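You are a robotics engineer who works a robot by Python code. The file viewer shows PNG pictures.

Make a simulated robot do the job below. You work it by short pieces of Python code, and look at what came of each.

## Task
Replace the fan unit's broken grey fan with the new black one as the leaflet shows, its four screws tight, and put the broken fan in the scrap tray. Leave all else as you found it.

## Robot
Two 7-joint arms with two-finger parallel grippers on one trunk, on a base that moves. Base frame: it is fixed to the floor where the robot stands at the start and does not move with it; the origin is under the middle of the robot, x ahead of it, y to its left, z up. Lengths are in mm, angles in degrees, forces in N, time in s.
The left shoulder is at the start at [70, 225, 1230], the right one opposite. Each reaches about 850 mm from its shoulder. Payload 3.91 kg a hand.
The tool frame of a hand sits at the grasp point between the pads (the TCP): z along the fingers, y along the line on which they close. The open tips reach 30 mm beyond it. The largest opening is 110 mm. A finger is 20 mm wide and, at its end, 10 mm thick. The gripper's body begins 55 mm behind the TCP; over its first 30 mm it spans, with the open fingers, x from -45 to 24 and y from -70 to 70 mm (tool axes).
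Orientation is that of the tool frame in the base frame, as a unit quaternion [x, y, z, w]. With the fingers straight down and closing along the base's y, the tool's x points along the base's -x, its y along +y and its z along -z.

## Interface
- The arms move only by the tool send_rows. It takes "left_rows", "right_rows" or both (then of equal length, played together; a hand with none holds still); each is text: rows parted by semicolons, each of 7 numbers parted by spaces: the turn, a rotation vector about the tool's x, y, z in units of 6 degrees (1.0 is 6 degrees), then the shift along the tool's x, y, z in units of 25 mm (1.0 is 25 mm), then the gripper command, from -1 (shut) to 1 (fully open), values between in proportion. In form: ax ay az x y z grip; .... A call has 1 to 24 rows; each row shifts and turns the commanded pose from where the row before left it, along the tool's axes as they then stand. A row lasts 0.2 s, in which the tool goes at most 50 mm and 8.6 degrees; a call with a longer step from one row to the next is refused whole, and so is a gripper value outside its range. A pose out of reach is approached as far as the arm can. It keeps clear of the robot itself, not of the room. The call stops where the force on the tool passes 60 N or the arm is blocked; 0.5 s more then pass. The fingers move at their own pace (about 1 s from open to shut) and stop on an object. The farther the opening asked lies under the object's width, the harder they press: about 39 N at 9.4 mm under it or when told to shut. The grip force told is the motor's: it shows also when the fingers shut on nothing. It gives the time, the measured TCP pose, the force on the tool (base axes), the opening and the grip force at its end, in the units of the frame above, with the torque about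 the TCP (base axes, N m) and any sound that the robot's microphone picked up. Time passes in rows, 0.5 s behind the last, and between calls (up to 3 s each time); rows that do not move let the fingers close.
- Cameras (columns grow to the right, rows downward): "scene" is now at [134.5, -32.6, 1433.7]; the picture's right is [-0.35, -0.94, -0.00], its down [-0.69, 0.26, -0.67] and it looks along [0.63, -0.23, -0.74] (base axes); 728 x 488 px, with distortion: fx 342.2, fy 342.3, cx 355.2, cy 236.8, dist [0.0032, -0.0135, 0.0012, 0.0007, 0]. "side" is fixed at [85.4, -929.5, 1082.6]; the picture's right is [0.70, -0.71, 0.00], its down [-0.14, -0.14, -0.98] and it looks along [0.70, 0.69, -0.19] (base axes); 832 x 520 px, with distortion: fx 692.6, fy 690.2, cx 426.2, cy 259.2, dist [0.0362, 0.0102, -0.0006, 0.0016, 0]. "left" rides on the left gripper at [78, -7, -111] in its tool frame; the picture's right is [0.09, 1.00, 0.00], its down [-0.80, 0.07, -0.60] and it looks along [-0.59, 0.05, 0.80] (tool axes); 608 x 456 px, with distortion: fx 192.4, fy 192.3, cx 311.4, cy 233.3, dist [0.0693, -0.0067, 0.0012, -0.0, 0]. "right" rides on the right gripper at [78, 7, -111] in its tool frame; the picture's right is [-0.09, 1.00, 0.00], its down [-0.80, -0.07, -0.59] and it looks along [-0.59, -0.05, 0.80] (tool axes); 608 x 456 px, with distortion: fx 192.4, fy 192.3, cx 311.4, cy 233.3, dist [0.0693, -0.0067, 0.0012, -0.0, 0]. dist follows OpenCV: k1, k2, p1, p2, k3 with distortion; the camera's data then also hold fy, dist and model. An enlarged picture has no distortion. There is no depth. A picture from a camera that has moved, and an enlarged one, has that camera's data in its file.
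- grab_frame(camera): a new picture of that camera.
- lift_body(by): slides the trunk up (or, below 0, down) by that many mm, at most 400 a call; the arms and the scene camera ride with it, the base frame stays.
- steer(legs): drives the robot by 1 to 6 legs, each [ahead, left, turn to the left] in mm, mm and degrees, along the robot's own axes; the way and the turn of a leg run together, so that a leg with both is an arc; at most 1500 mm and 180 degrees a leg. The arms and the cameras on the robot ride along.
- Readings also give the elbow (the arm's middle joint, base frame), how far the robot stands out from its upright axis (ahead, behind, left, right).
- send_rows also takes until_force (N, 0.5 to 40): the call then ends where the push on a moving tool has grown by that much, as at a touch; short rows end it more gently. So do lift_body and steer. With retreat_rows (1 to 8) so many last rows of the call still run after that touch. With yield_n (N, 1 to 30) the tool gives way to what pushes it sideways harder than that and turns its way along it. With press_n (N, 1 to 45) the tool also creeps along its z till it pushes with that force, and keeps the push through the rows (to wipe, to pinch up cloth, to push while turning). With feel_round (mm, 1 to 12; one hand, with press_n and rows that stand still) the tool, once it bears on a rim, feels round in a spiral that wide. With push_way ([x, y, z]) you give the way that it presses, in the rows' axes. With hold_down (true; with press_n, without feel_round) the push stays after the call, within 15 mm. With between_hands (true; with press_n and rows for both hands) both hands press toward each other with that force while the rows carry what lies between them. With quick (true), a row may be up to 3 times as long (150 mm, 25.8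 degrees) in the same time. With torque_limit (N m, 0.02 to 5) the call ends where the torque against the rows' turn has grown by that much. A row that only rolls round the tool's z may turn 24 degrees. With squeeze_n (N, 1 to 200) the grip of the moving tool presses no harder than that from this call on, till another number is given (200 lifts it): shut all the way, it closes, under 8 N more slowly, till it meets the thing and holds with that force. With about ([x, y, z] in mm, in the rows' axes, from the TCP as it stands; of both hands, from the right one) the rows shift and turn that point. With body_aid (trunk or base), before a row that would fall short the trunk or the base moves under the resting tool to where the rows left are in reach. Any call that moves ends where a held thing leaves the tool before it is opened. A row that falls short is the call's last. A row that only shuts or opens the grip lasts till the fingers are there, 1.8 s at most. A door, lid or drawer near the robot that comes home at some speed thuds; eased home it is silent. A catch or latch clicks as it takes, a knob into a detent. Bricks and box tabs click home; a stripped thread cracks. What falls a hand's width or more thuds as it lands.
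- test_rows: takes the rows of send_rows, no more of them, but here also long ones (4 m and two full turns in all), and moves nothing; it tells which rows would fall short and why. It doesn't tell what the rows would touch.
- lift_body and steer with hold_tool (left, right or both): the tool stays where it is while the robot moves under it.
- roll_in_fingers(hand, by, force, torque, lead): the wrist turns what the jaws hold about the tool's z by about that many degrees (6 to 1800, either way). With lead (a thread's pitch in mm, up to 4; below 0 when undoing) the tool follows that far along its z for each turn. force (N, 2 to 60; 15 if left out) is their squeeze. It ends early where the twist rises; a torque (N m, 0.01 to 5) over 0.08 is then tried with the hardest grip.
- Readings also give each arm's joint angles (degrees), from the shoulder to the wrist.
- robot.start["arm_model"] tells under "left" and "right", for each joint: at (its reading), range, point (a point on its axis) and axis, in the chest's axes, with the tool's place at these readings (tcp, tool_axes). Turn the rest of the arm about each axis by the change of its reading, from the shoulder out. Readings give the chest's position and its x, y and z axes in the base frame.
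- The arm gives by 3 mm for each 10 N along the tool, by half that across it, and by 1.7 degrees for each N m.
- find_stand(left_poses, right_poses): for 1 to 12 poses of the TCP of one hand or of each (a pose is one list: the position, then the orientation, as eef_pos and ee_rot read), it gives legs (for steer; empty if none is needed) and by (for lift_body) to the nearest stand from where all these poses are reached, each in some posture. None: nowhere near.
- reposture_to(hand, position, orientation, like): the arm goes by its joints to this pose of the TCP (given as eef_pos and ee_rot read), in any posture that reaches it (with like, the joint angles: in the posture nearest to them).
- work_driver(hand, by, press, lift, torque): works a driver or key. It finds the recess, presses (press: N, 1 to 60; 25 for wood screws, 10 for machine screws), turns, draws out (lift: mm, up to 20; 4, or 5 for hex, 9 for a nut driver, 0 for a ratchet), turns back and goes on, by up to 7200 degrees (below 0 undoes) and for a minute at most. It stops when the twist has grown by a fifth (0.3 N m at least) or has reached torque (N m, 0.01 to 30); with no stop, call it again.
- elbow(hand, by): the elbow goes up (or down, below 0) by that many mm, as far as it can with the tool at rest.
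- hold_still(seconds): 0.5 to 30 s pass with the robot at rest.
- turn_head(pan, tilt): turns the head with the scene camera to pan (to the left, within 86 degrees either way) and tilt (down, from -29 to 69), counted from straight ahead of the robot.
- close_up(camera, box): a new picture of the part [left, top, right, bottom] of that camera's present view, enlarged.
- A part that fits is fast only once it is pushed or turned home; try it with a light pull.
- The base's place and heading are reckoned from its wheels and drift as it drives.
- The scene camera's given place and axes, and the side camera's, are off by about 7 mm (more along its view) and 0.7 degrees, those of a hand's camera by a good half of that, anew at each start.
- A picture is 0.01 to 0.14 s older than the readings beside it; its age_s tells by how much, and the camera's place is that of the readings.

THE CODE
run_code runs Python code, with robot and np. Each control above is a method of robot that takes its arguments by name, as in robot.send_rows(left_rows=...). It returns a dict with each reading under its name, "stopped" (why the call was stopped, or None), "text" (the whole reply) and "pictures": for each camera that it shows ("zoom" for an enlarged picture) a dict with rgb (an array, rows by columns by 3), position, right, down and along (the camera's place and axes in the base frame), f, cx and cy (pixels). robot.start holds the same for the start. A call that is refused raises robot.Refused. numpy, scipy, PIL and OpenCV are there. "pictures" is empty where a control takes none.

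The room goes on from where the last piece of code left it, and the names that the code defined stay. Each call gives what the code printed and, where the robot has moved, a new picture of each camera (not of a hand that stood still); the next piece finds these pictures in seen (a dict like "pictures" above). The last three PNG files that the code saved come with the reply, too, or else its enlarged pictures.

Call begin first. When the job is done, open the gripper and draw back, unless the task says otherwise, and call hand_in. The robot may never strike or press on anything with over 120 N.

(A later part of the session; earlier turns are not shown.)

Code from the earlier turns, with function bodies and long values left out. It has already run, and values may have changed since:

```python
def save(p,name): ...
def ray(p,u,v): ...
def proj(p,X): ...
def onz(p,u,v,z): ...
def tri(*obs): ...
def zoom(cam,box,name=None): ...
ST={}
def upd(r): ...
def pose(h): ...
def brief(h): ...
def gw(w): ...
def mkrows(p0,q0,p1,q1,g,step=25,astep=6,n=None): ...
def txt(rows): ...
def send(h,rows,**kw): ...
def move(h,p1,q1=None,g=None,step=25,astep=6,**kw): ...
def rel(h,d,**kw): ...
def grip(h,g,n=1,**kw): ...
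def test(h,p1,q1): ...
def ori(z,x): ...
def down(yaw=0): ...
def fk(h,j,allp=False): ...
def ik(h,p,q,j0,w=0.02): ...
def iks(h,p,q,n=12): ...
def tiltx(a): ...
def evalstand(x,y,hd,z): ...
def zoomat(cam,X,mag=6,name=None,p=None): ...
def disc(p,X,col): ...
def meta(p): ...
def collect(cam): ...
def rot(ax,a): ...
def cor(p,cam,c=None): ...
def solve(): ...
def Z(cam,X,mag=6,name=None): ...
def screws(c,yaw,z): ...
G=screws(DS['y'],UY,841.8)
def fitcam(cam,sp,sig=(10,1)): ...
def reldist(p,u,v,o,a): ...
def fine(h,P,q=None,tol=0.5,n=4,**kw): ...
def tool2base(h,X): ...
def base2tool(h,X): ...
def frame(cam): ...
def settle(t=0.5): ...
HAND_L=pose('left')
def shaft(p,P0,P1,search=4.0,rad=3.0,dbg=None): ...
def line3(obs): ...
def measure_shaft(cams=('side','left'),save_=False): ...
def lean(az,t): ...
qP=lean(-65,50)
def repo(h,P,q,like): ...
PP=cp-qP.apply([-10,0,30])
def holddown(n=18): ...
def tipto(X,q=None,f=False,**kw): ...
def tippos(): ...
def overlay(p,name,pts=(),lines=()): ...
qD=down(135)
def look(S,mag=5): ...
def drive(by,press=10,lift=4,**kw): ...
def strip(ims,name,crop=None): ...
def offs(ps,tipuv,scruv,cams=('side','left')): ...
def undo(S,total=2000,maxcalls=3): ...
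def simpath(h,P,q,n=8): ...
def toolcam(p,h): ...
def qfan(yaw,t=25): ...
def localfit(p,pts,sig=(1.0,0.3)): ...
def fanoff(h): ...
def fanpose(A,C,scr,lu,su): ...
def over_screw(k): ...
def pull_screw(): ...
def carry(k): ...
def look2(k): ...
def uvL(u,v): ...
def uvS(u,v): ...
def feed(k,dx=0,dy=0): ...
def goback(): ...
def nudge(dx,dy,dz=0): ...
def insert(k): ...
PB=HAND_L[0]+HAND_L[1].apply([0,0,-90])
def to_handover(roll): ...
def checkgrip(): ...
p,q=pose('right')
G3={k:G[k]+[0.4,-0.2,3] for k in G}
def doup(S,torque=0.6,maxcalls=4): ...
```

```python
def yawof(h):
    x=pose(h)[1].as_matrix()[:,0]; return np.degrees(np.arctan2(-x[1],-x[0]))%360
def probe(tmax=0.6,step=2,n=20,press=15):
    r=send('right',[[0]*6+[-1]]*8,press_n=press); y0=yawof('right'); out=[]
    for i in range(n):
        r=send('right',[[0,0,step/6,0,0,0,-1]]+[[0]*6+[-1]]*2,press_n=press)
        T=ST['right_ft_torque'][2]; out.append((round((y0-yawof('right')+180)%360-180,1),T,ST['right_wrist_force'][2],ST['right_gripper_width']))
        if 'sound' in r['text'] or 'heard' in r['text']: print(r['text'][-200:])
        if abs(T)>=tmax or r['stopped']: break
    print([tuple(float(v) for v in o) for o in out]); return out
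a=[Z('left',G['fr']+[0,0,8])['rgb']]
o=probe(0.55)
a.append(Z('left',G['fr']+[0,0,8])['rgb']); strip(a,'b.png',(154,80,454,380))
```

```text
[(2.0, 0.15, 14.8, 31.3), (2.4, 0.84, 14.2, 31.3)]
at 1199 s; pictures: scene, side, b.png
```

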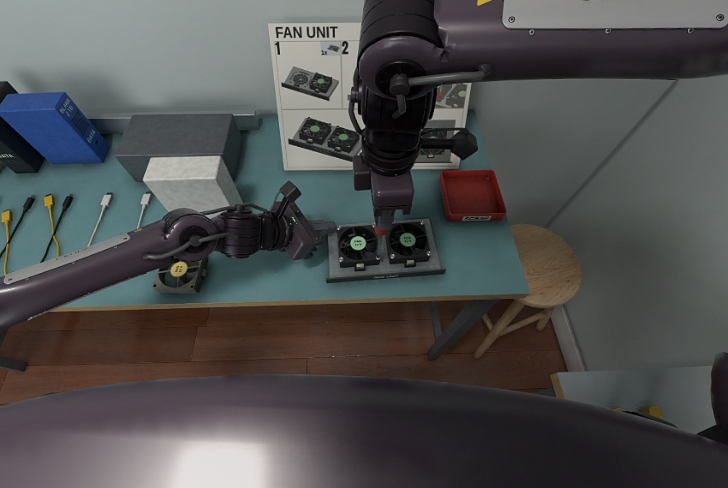

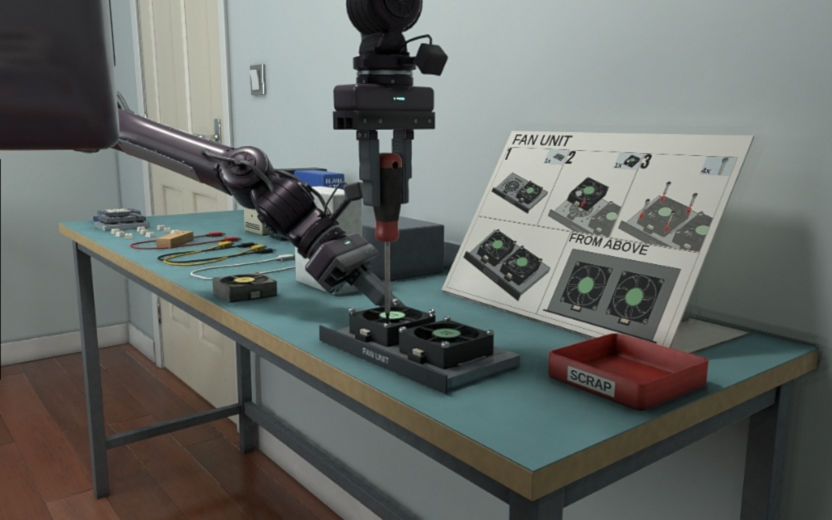

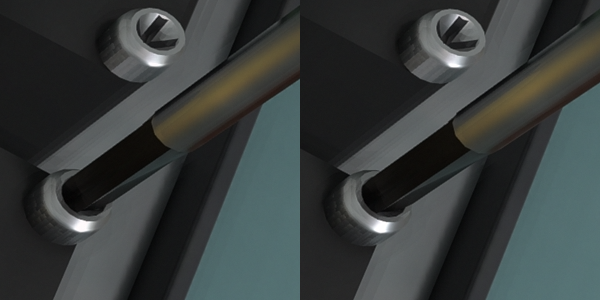

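```python
def ease():
    for i in range(8):
        T=ST['right_ft_torque'][2]
        if T<0.08: break
        send('right',[[0,0,-min(2.5,max(0.5,T*2.2))/6,0,0,0,-1]]+[[0]*6+[-1]]*2)
    rel('right',[0,0,6],step=2); rel('right',[0,0,24],step=5); brief('right')
def goscrew(k):
    p=pose('right')[0]; y=yawof('right'); j7=ST['right_joint angles'][6]
    if abs(j7-30)>80: move('right',p,down(y+(j7-30)/2))
    tipto(G3[k]+[0,0,28],qD); tipto(G3[k]+[0,0,5],qD,f=True,until_force=6); settle(); brief('right'); return look(G3[k])
ease(); ps=goscrew('bl')
```

```text
right [ 625.4 -337.8 1038.4] z [0.003, -0.011, -1.0] x [-0.05, -0.999, 0.011] F [0.1, -0.4, -0.8] T [-0.04, 0.01, 0.02] w 31.3 gf 37.3 j [121.7, 18.5, -111.8, 108.6, -70.5, 24.5, 81.2] stop None
right [ 701.5 -271.9 1026.8] z [-0.002, 0.001, -1.0] x [0.708, -0.706, -0.002] F [0.3, -0.1, -0.6] T [-0.03, 0.0, 0.0] w 31.3 gf 37.3 j [121.8, -0.8, -120.9, 85.3, -61.1, 34.2, 31.0] stop None
at 1210 s; pictures: scene, right, side, side.png, left.png, right.png
```

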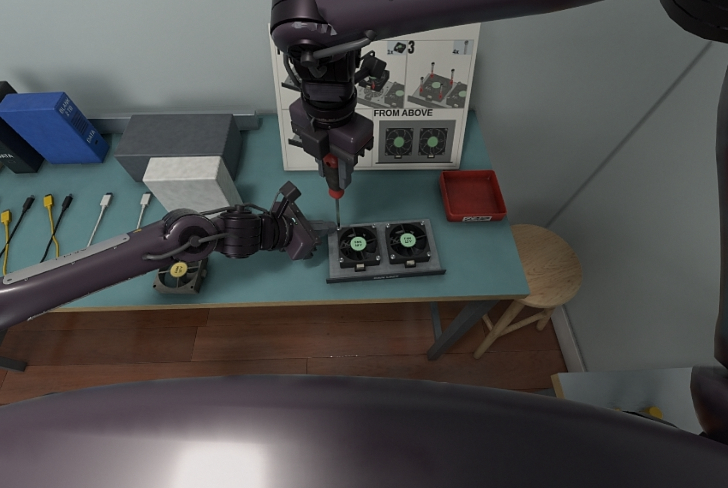

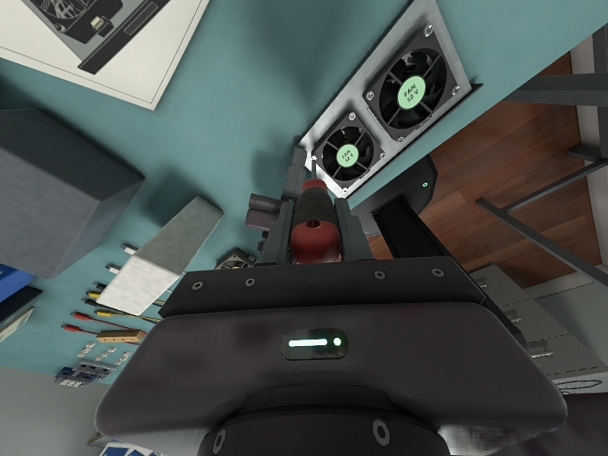

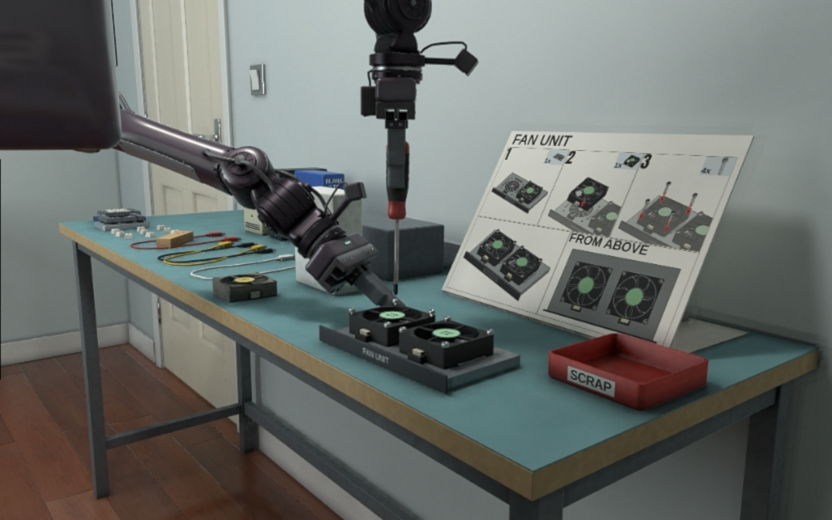

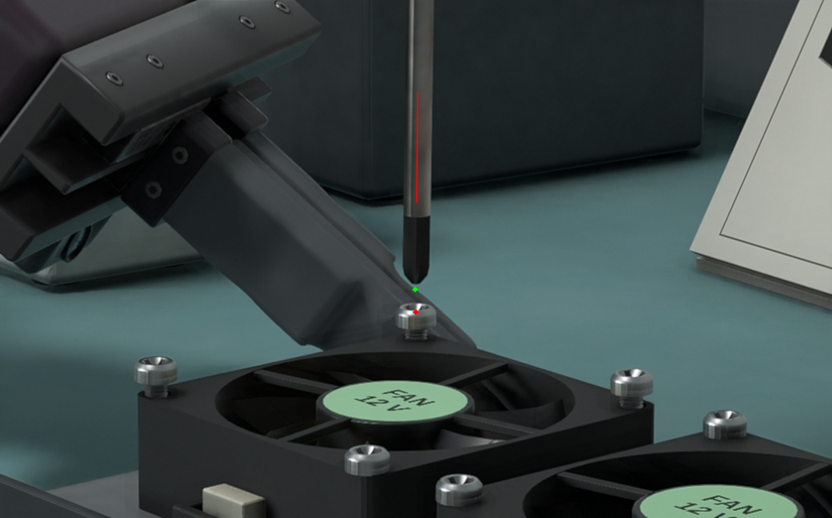

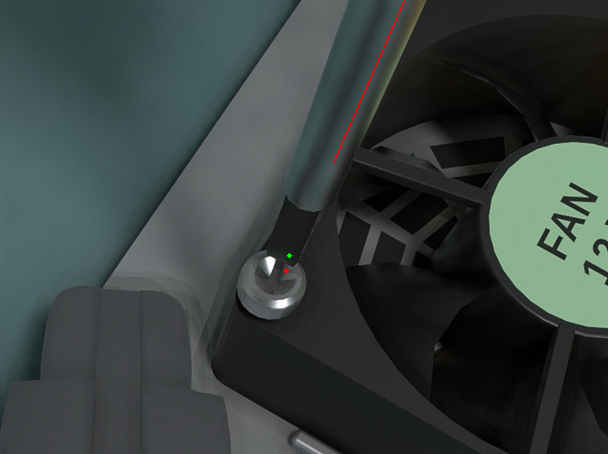

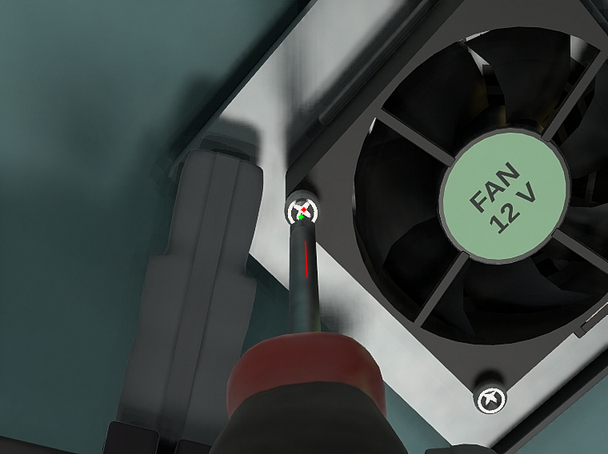

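```python
r=doup(G['bl'],maxcalls=3)
```

```text
drive {'turned': 767.0} stopped: None | tail: ['turned: 767.0'] pos [ 701.8 -273.4 1021.8] z [-0.007, -0.006] wall 119
drive {'turned': 884.0} stopped: the twist has grown | tail: ['turned: 884.0\nstopped: the twist has grown'] pos [ 700.3 -271.3 1014.7] z [0.004, -0.007] wall 110
total 1651.0
right [ 700.3 -271.3 1014.7] z [0.004, -0.007, -1.0] x [-0.472, -0.882, 0.004] F [0.0, 0.8, 1.3] T [0.05, 0.06, 0.01] w 31.5 gf 38.2 j [106.2, 3.1, -103.1, 80.3, -80.8, 17.6, 94.8] stop the twist has grown
at 1324 s; pictures: scene, right, side, a.png, b.png
```

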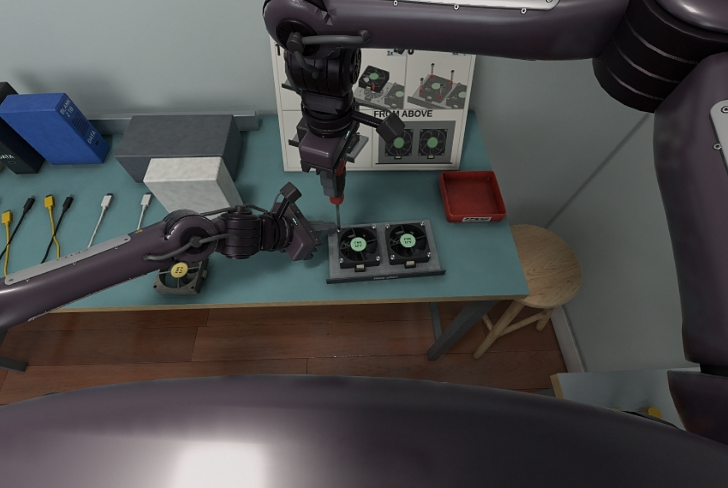

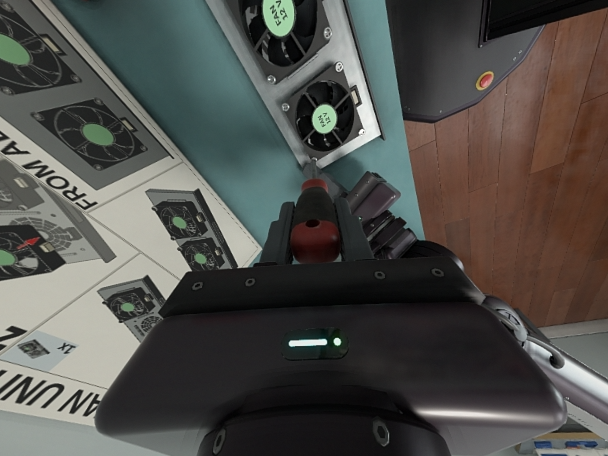

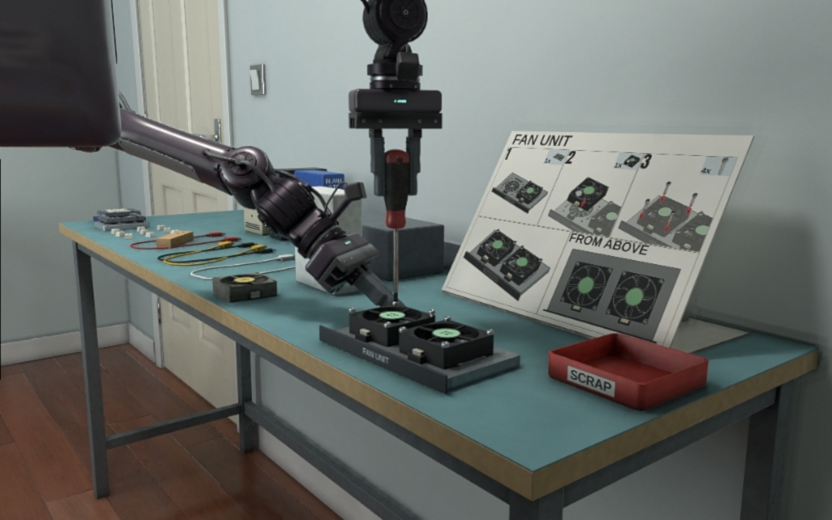

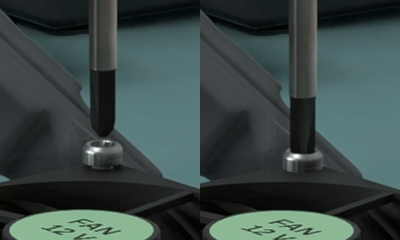

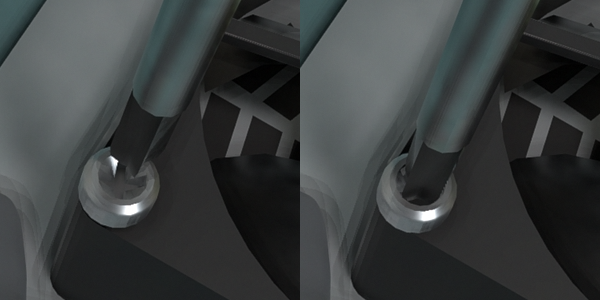

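```python
o=probe(0.6,step=1,n=14)
ease(); ps=goscrew('br')
```

```text
[(0.9, 0.09, 13.7, 31.5), (1.6, 0.3, 13.4, 31.5), (1.8, 0.77, 14.2, 31.5)]
right [ 701.7 -271.3 1038.2] z [0.005, -0.009, -1.0] x [-0.484, -0.875, 0.005] F [0.4, 0.5, -0.9] T [0.02, 0.0, 0.01] w 31.5 gf 38.6 j [118.4, 0.4, -114.8, 83.7, -69.1, 30.2, 101.4] stop None
right [ 696.5 -345.4 1027.7] z [0.003, 0.001, -1.0] x [0.707, -0.707, 0.001] F [-0.1, -0.3, -0.3] T [-0.04, 0.01, 0.0] w 31.5 gf 38.2 j [127.7, 7.8, -129.5, 95.0, -53.4, 34.3, 30.1] stop None
at 1339 s; pictures: scene, right, side, side.png, left.png, right.png
```

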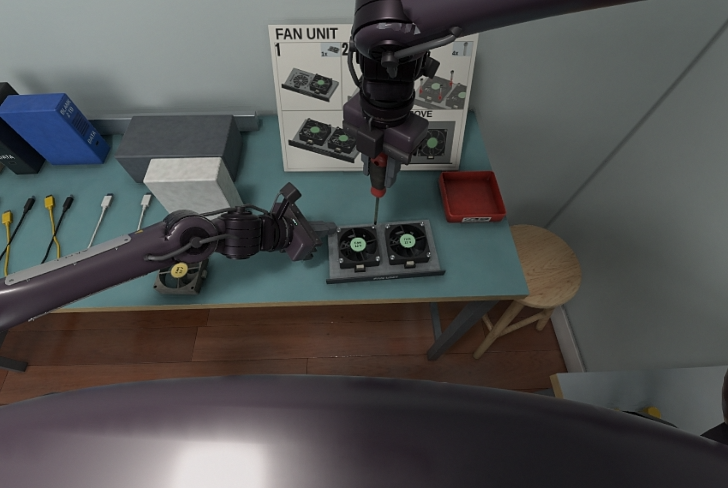

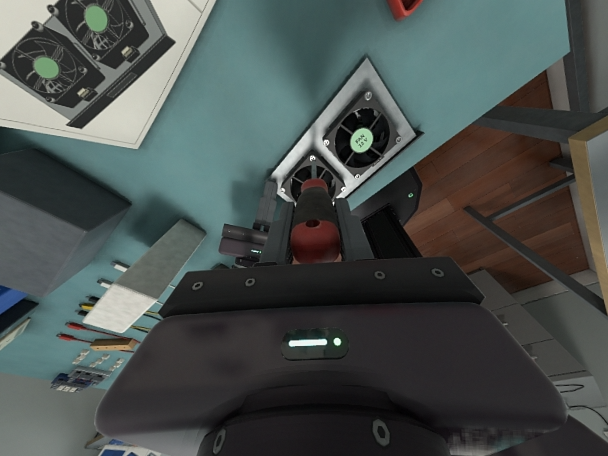

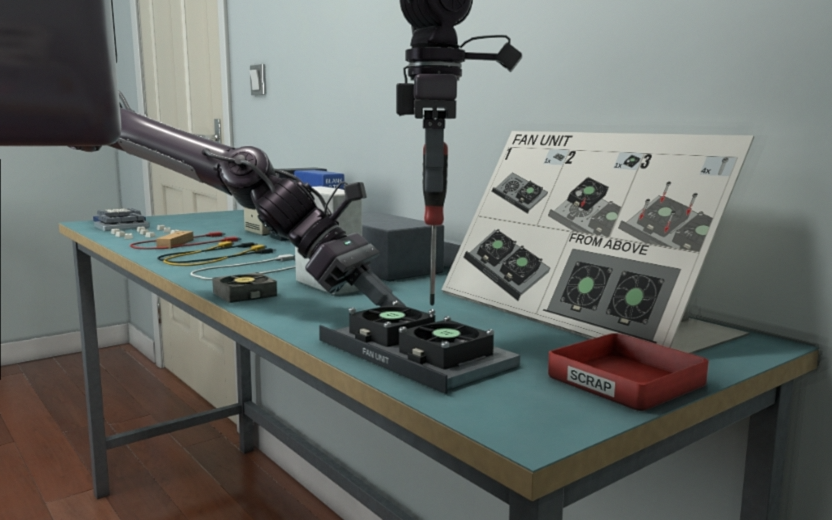

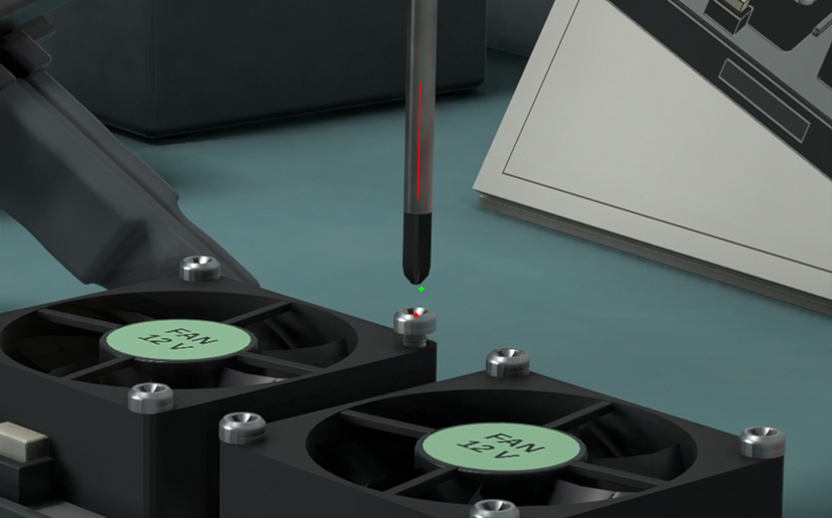

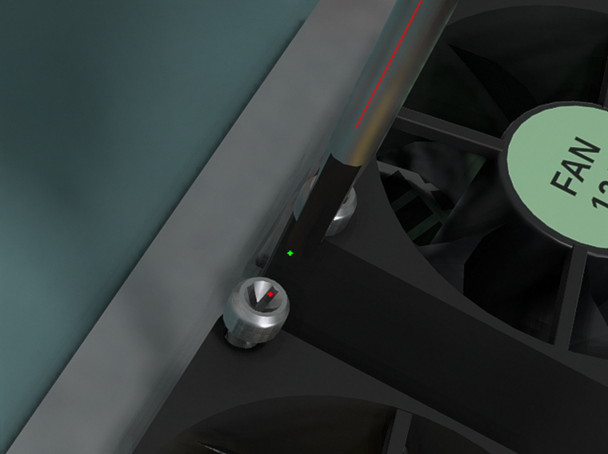

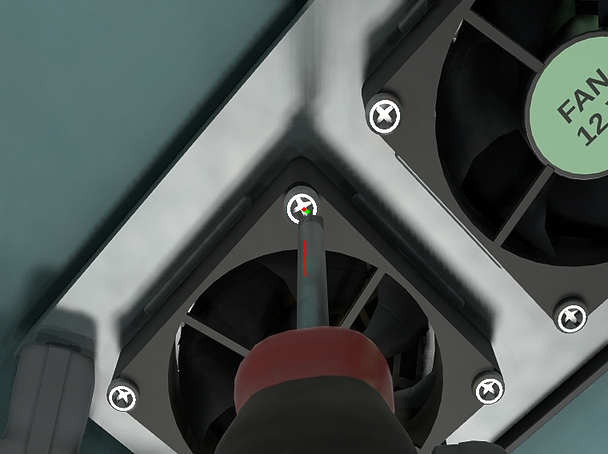

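```python
move('right',tool2base('right',[-0.2,-2.1,0.5])); settle()
ps=look(G3['br']); strip([ps['side']['rgb'][140:380,316:516],ps['left']['rgb'][120:360,154:454],ps['right']['rgb'][120:360,204:404]],'c.png')
r=doup(G['br'],maxcalls=3)
```

```text
drive {'turned': 957.0} stopped: None | tail: ['turned: 957.0'] pos [ 695.7 -344.  1021.8] z [0.002, -0.006] wall 138
drive {'turned': 787.0} stopped: the twist has grown | tail: ['turned: 787.0\nstopped: the twist has grown'] pos [ 696.9 -343.8 1015.4] z [0.004, -0.007] wall 94
total 1744.0
right [ 696.9 -343.8 1015.4] z [0.004, -0.007, -1.0] x [-0.595, -0.804, 0.004] F [0.3, 0.0, 0.1] T [0.03, 0.0, -0.02] w 31.3 gf 37.7 j [103.2, 15.8, -99.3, 87.7, -84.9, 12.5, 97.6] stop the twist has grown
at 1441 s; pictures: scene, right, side, c.png, a.png, b.png
```

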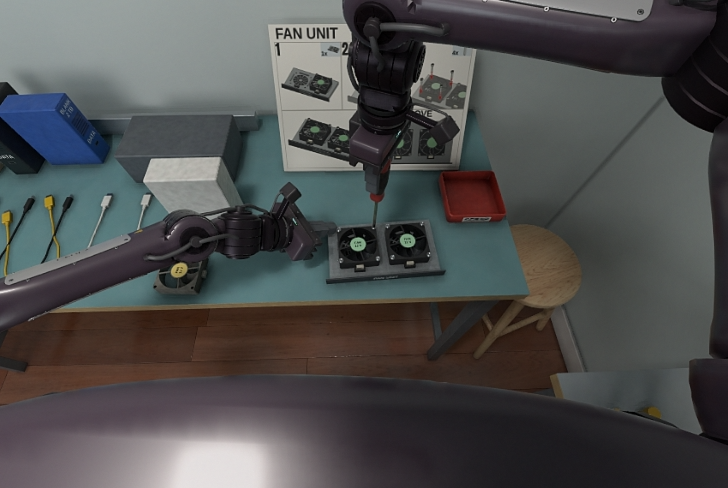

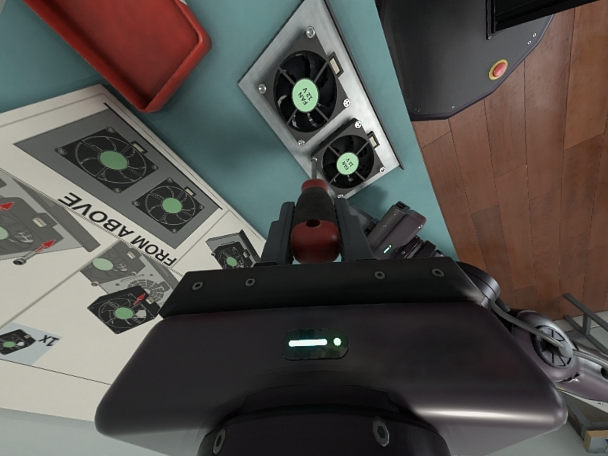

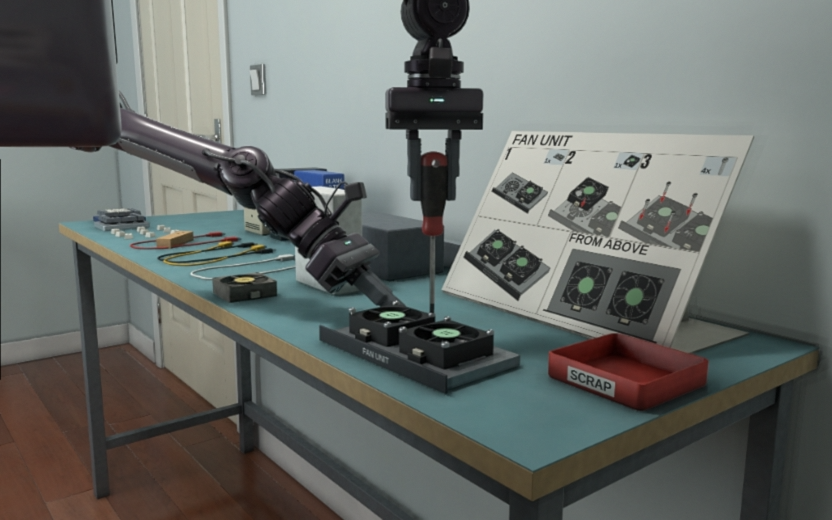

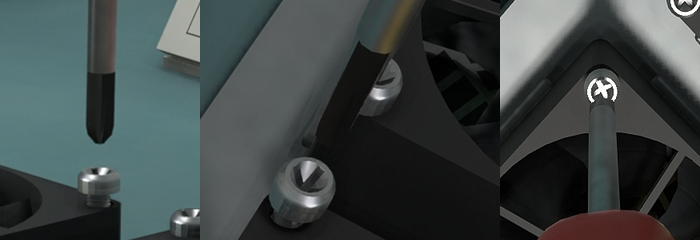

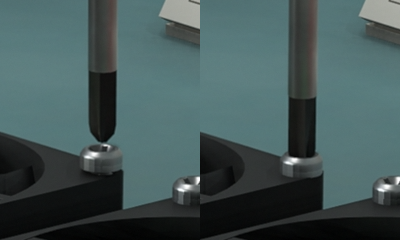

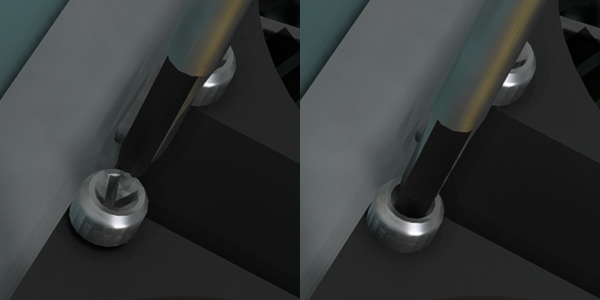

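```python
o=probe(0.6,step=1,n=14)
ease(); ps=goscrew('fl')
```

```text
[(0.8, 0.11, 15.3, 31.3), (1.7, 0.0, 15.1, 31.3), (2.7, 0.05, 15.1, 31.3), (3.4, 0.05, 15.0, 31.3), (3.9, 0.45, 15.8, 31.3), (4.7, 0.58, 14.3, 31.3), (5.7, 0.53, 13.8, 31.3), (7.0, 0.54, 15.3, 31.3), (7.8, 0.49, 15.3, 31.3), (8.8, 0.59, 13.5, 31.3), (10.1, 0.46, 14.8, 31.3), (10.7, 0.54, 15.1, 31.3), (11.8, 0.53, 13.4, 31.3), (12.7, 0.71, 14.2, 31.3)]
right [ 695.9 -343.9 1037.4] z [0.006, 0.002, -1.0] x [-0.74, -0.673, -0.006] F [-0.1, 0.7, -1.0] T [-0.01, 0.03, 0.01] w 31.3 gf 37.4 j [117.9, 13.4, -114.3, 91.5, -71.7, 26.4, 114.2] stop None
right [ 629.3 -267.7 1026.6] z [-0.001, -0.002, -1.0] x [0.704, -0.711, 0.001] F [-0.6, -0.4, -0.8] T [0.01, -0.02, 0.02] w 31.3 gf 37.5 j [126.9, 3.8, -118.6, 103.2, -56.7, 30.2, 44.1] stop None
at 1467 s; pictures: scene, right, side, side.png, left.png, right.png
```

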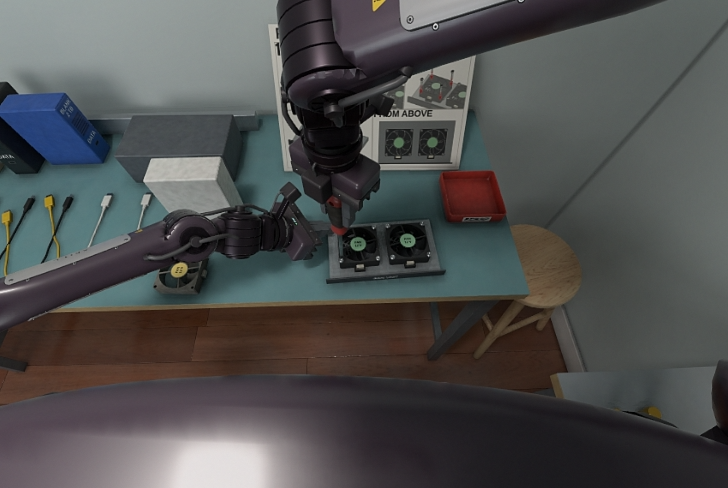

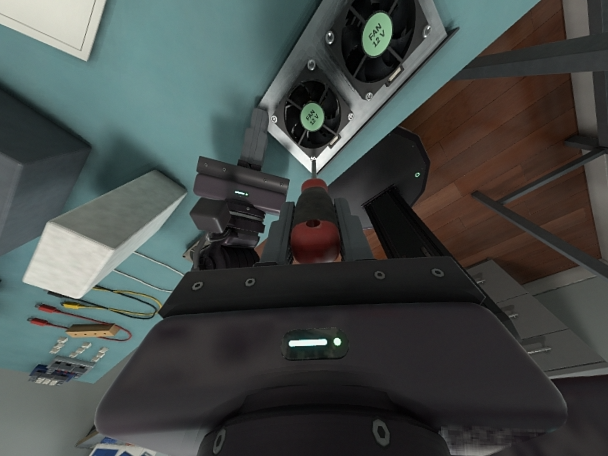

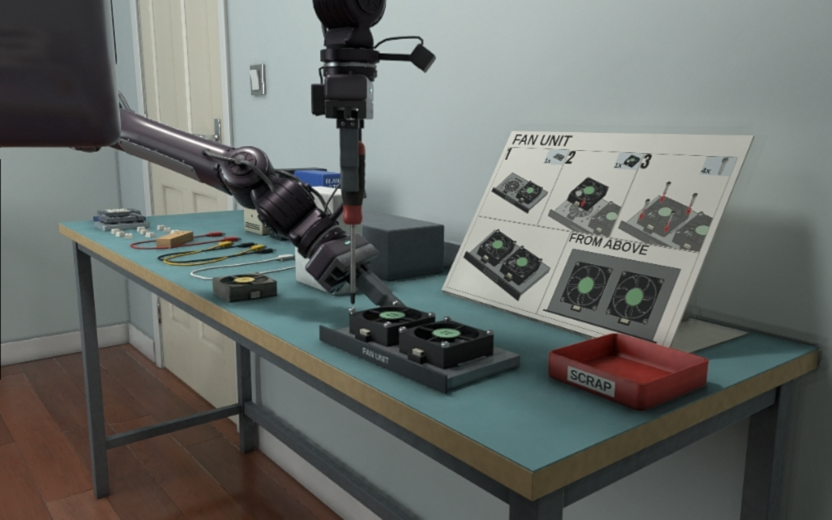

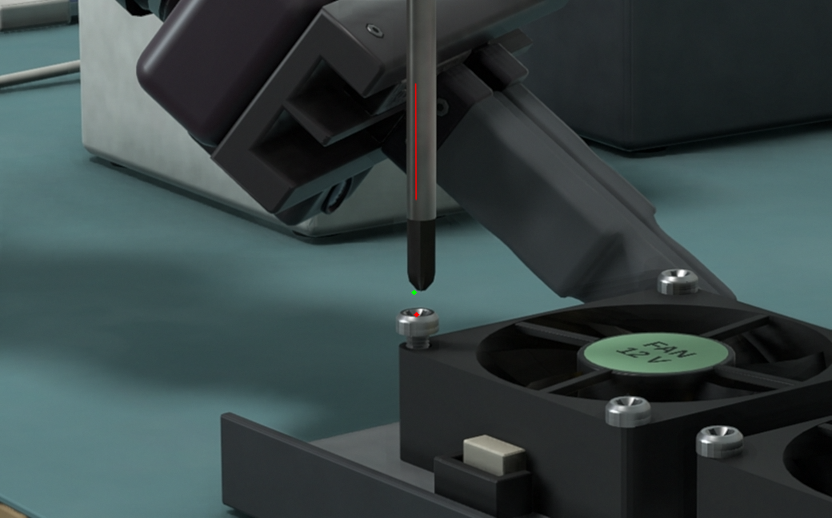

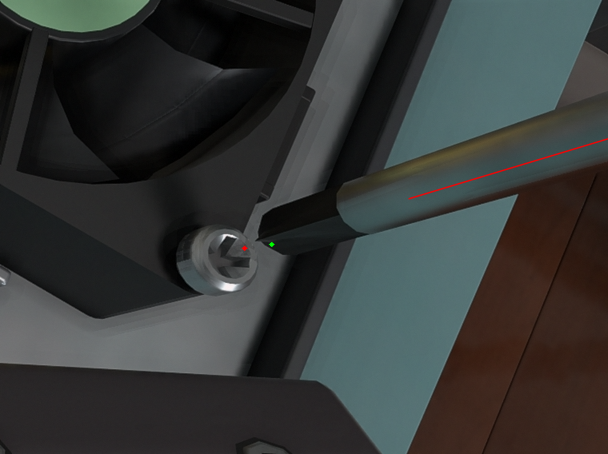

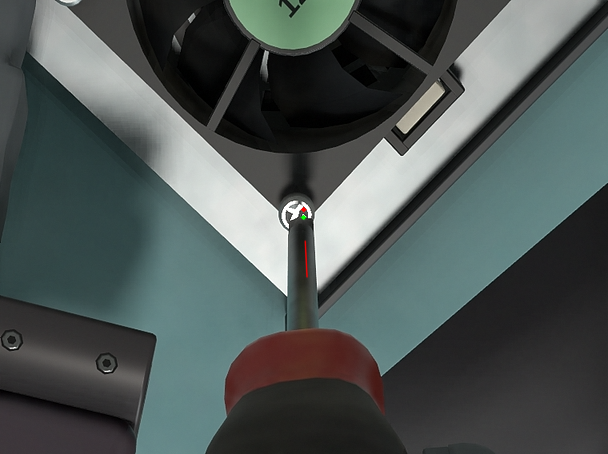

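```python
move('right',tool2base('right',[-0.8,-0.8,0])); settle()
r=doup(G['fl'],maxcalls=3)
if r['stopped'] and 'twist' in r['stopped']: o=probe(0.72,step=1,n=30)
```

```text
drive {'turned': 776.0} stopped: None | tail: ['turned: 776.0'] pos [ 630.2 -269.  1022.4] z [-0.0, -0.004] wall 109
drive {'turned': 960.0} stopped: the twist has grown | tail: ['turned: 960.0\nstopped: the twist has grown'] pos [ 629.7 -267.7 1016.2] z [-0.006, 0.006] wall 109
total 1736.0
right [ 629.7 -267.7 1016.2] z [-0.006, 0.006, -1.0] x [0.999, 0.04, -0.006] F [-0.2, 0.1, 0.3] T [0.04, 0.07, -0.01] w 31.3 gf 37.1 j [117.9, 6.5, -111.7, 101.2, -66.2, 23.9, -7.8] stop the twist has grown
[(1.1, 0.07, 13.7, 31.3), (1.8, 0.07, 14.3, 31.3), (2.9, 0.09, 14.7, 31.3), (3.6, 0.28, 14.5, 31.3), (4.1, 0.54, 14.1, 31.3), (5.0, 0.39, 11.7, 31.3), (5.6, 0.64, 15.0, 31.3), (5.7, 0.97, 14.9, 31.3)]
at 1582 s; pictures: scene, right, side, a.png, b.png
```

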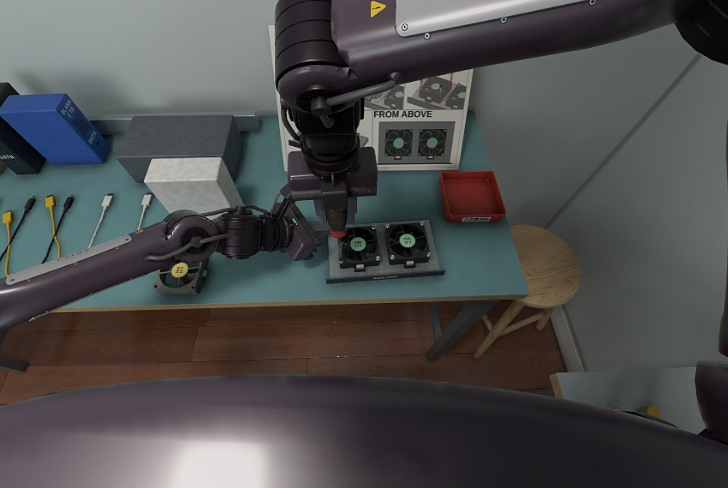

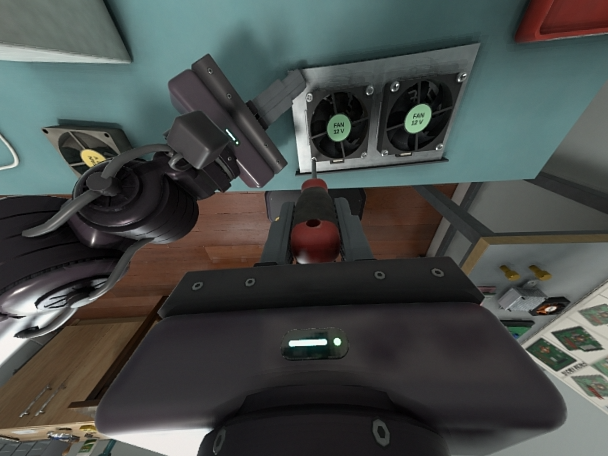

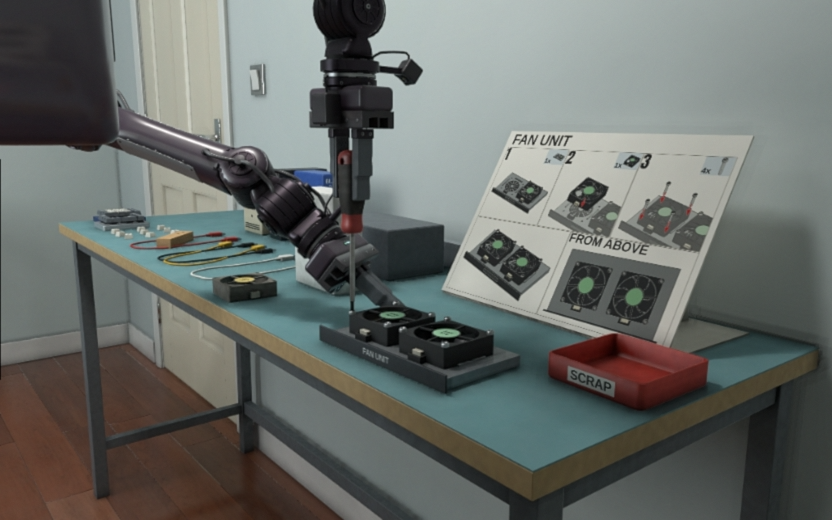

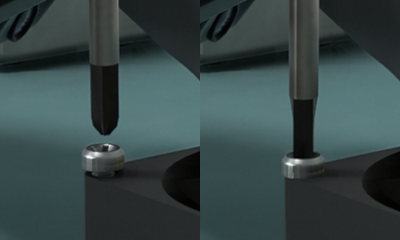

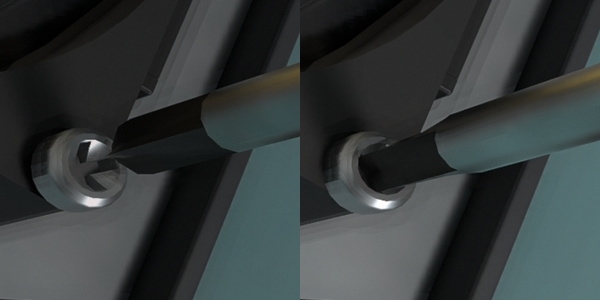

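```python
ease()
qBR=down(42.3)
move('right',pose('right')[0],qD)
tipto(G['br']+[0.4,-0.2,30],down(90)); tipto(G['br']+[0.4,-0.2,14],qBR); tipto(G['br']+[0.4,-0.2,4.5],qBR,f=True,until_force=6); settle(); brief('right'); ps=look(G['br'])
```

```text
right [ 630.7 -266.2 1039.8] z [0.0, -0.0, -1.0] x [0.999, -0.05, 0.0] F [0.0, 0.1, -1.7] T [-0.04, -0.02, -0.02] w 31.3 gf 37.6 j [119.5, 7.1, -108.9, 101.1, -69.5, 25.8, -3.3] stop None
right [ 696.1 -344.7 1023.4] z [0.001, 0.003, -1.0] x [-0.74, -0.673, -0.003] F [-0.1, -0.4, -0.7] T [0.01, -0.01, -0.03] w 31.3 gf 37.2 j [116.5, 13.1, -115.6, 91.4, -70.0, 25.2, 114.6] stop None
at 1595 s; pictures: scene, right, side, side.png, left.png, right.png
```

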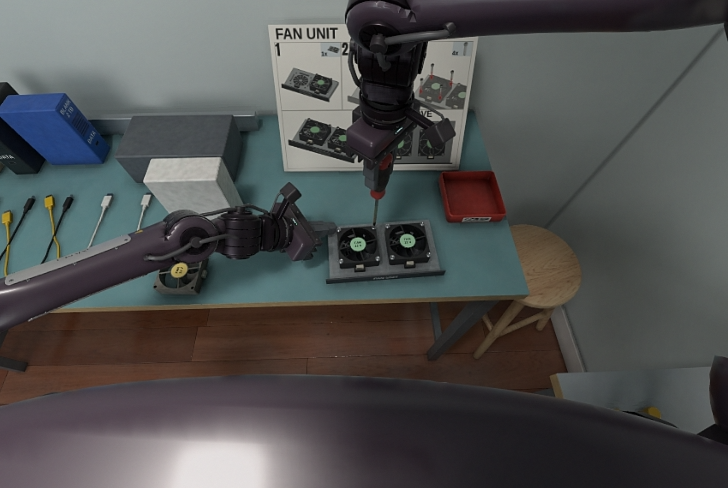

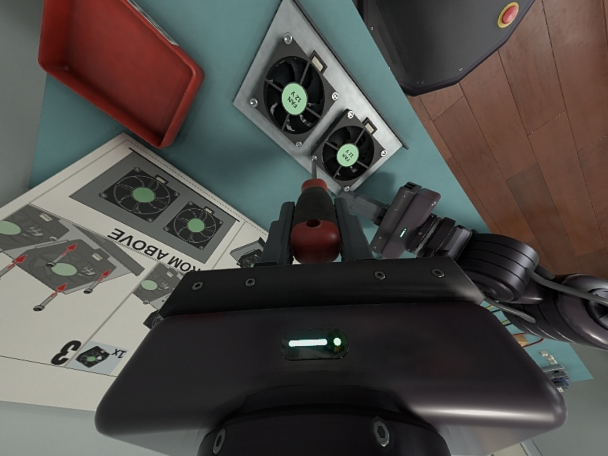

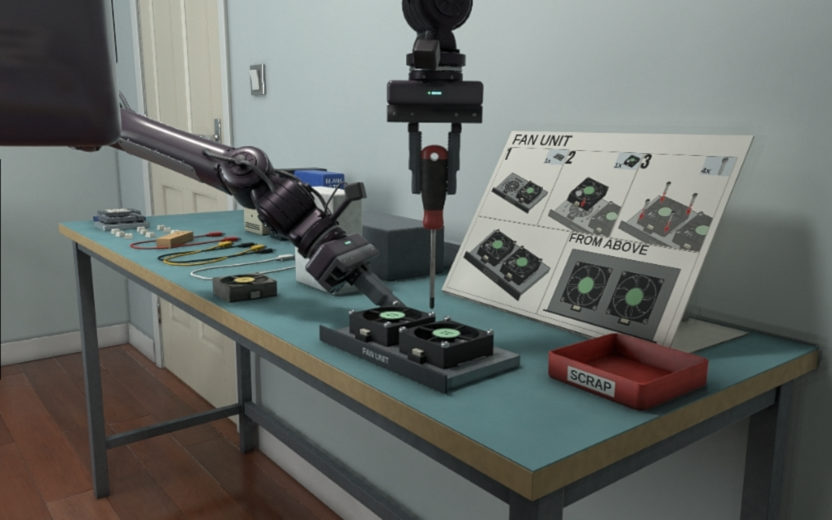

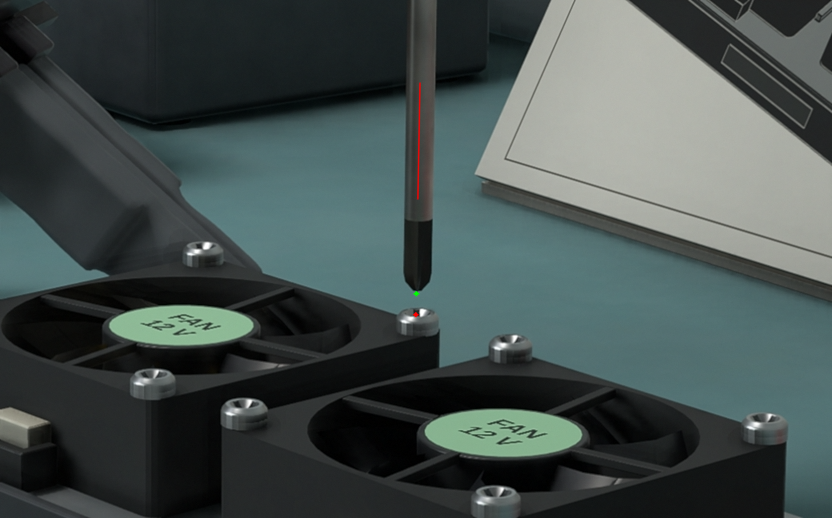

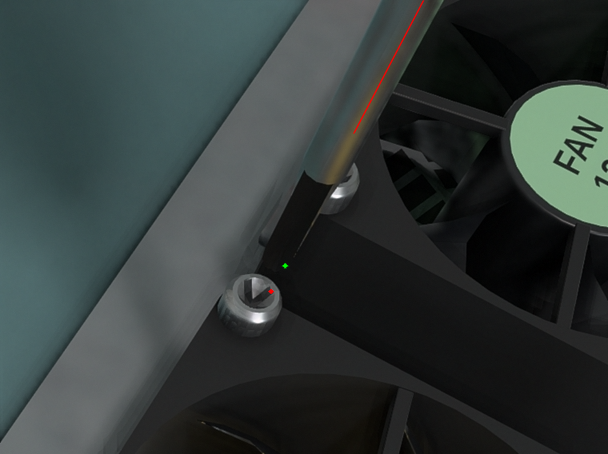

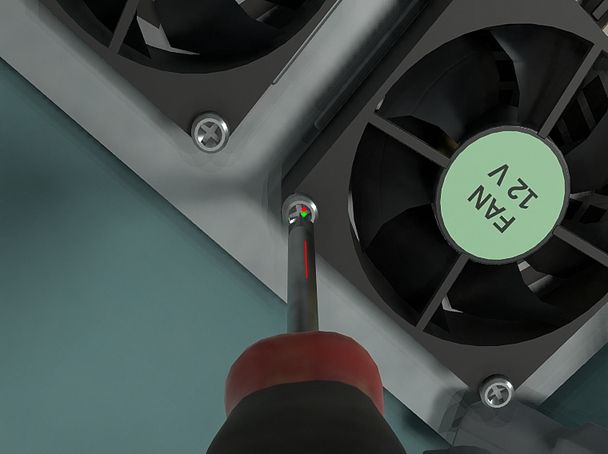

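```python
r=rel('right',[0.4,0.3,-11],step=1,until_force=5); settle(); brief('right')
a=[Z('side',G['br']+[0,0,8])['rgb']]
if pose('right')[0][2]<1017.5:
    o=probe(0.75,step=0.7,n=45)
a.append(Z('side',G['br']+[0,0,8])['rgb']); strip(a,'a.png',(316,140,516,380))
```

```text
STOP stopped in row 11 (right hand): the force on the tool changed by as much as was asked; the commanded pose now lies on the row's line, as far along as the tool got
right [ 695.7 -344.1 1015.7] z [0.001, -0.002, -1.0] x [-0.739, -0.674, 0.001] F [1.0, -0.7, -0.7] T [-0.08, -0.04, 0.07] w 31.3 gf 37.6 j [115.7, 12.8, -115.8, 91.2, -69.6, 24.3, 114.6] stop None
[(0.5, 0.19, 13.5, 31.3), (1.0, 0.27, 13.8, 31.3), (1.2, 0.47, 14.4, 31.3), (1.3, 0.77, 12.8, 31.3)]
at 1603 s; pictures: scene, right, side, a.png
```

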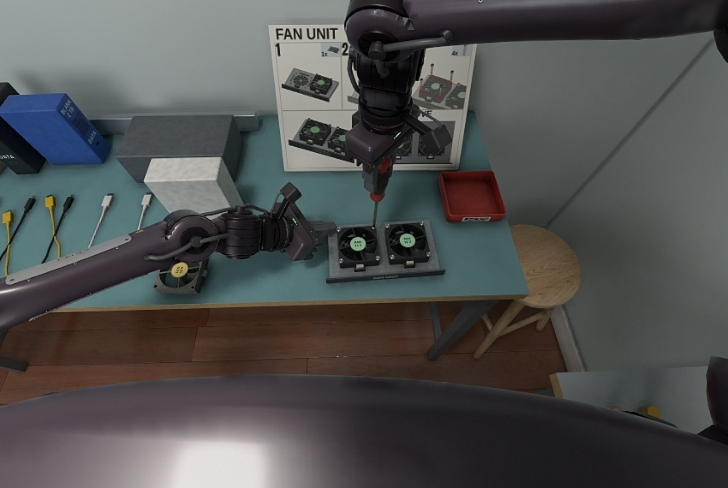

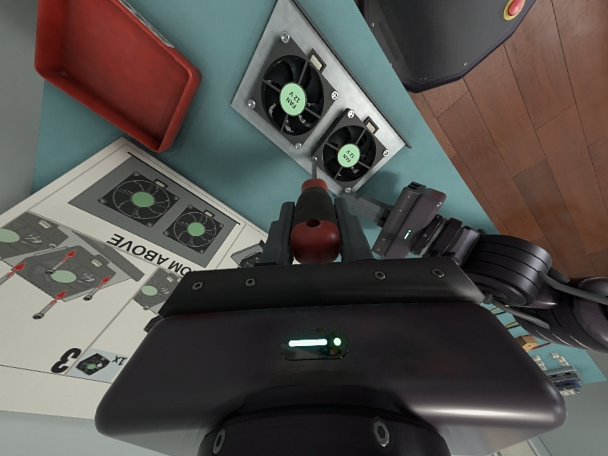

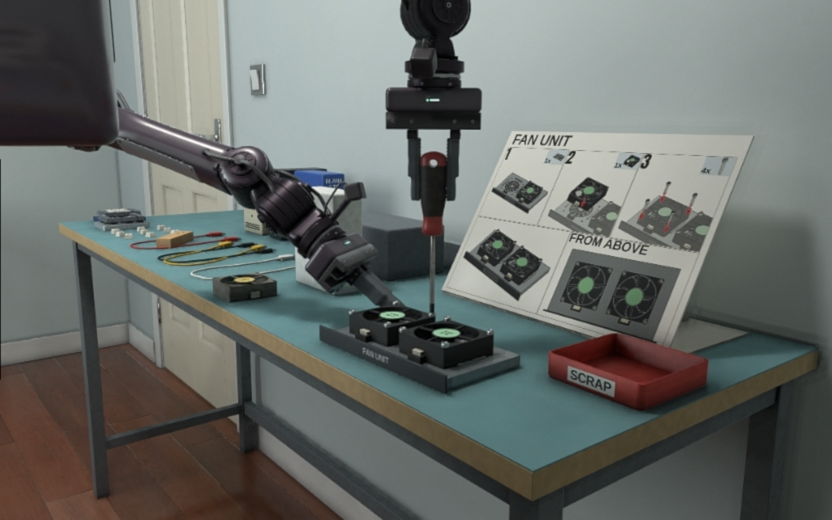

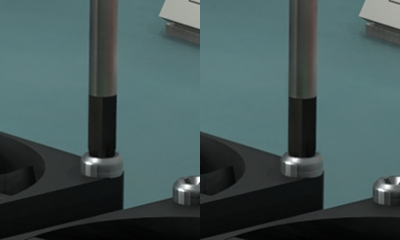

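```python
ease()
move('right',[690,-420,1100],down(134))
rel('left',[0,0,12],step=3); rel('left',[-15,25,80]); 
move('left',[660,-200,1030],qP); brief('left')
repo('left',PB,HAND_L[1],[55,67,-110,135,39,-10,44])
grip('left',gw(60))
C=Z('side',[660,-345,830],4.5,'c.png')
```

```text
right [ 697.1 -343.5 1039.1] z [0.003, -0.001, -1.0] x [-0.734, -0.68, -0.001] F [0.5, -0.9, -0.5] T [0.01, 0.01, 0.01] w 31.3 gf 37.5 j [117.5, 13.3, -113.9, 90.9, -72.3, 26.1, 113.2] stop None
left [ 661.4 -199.1 1030.3] z [0.321, -0.691, -0.647] x [0.273, -0.587, 0.762] F [0.1, -0.3, 0.4] T [-0.01, 0.01, 0.02] w 0.1 gf 30.0 j [51.6, 72.9, -54.8, 135.5, -45.9, -9.4, -93.8] stop None
left [ 625.2 -252.4 1015.1] z [0.554, -0.831, -0.056] x [-0.034, 0.045, -0.998] F [-0.2, 0.4, 0.1] T [0.0, -0.05, -0.01] w 0.1 gf 30.5 j [13.3, 66.0, -64.5, 136.0, 23.0, -7.0, 38.6] stop None
at 1621 s; pictures: scene, right, left, side, c.png
```

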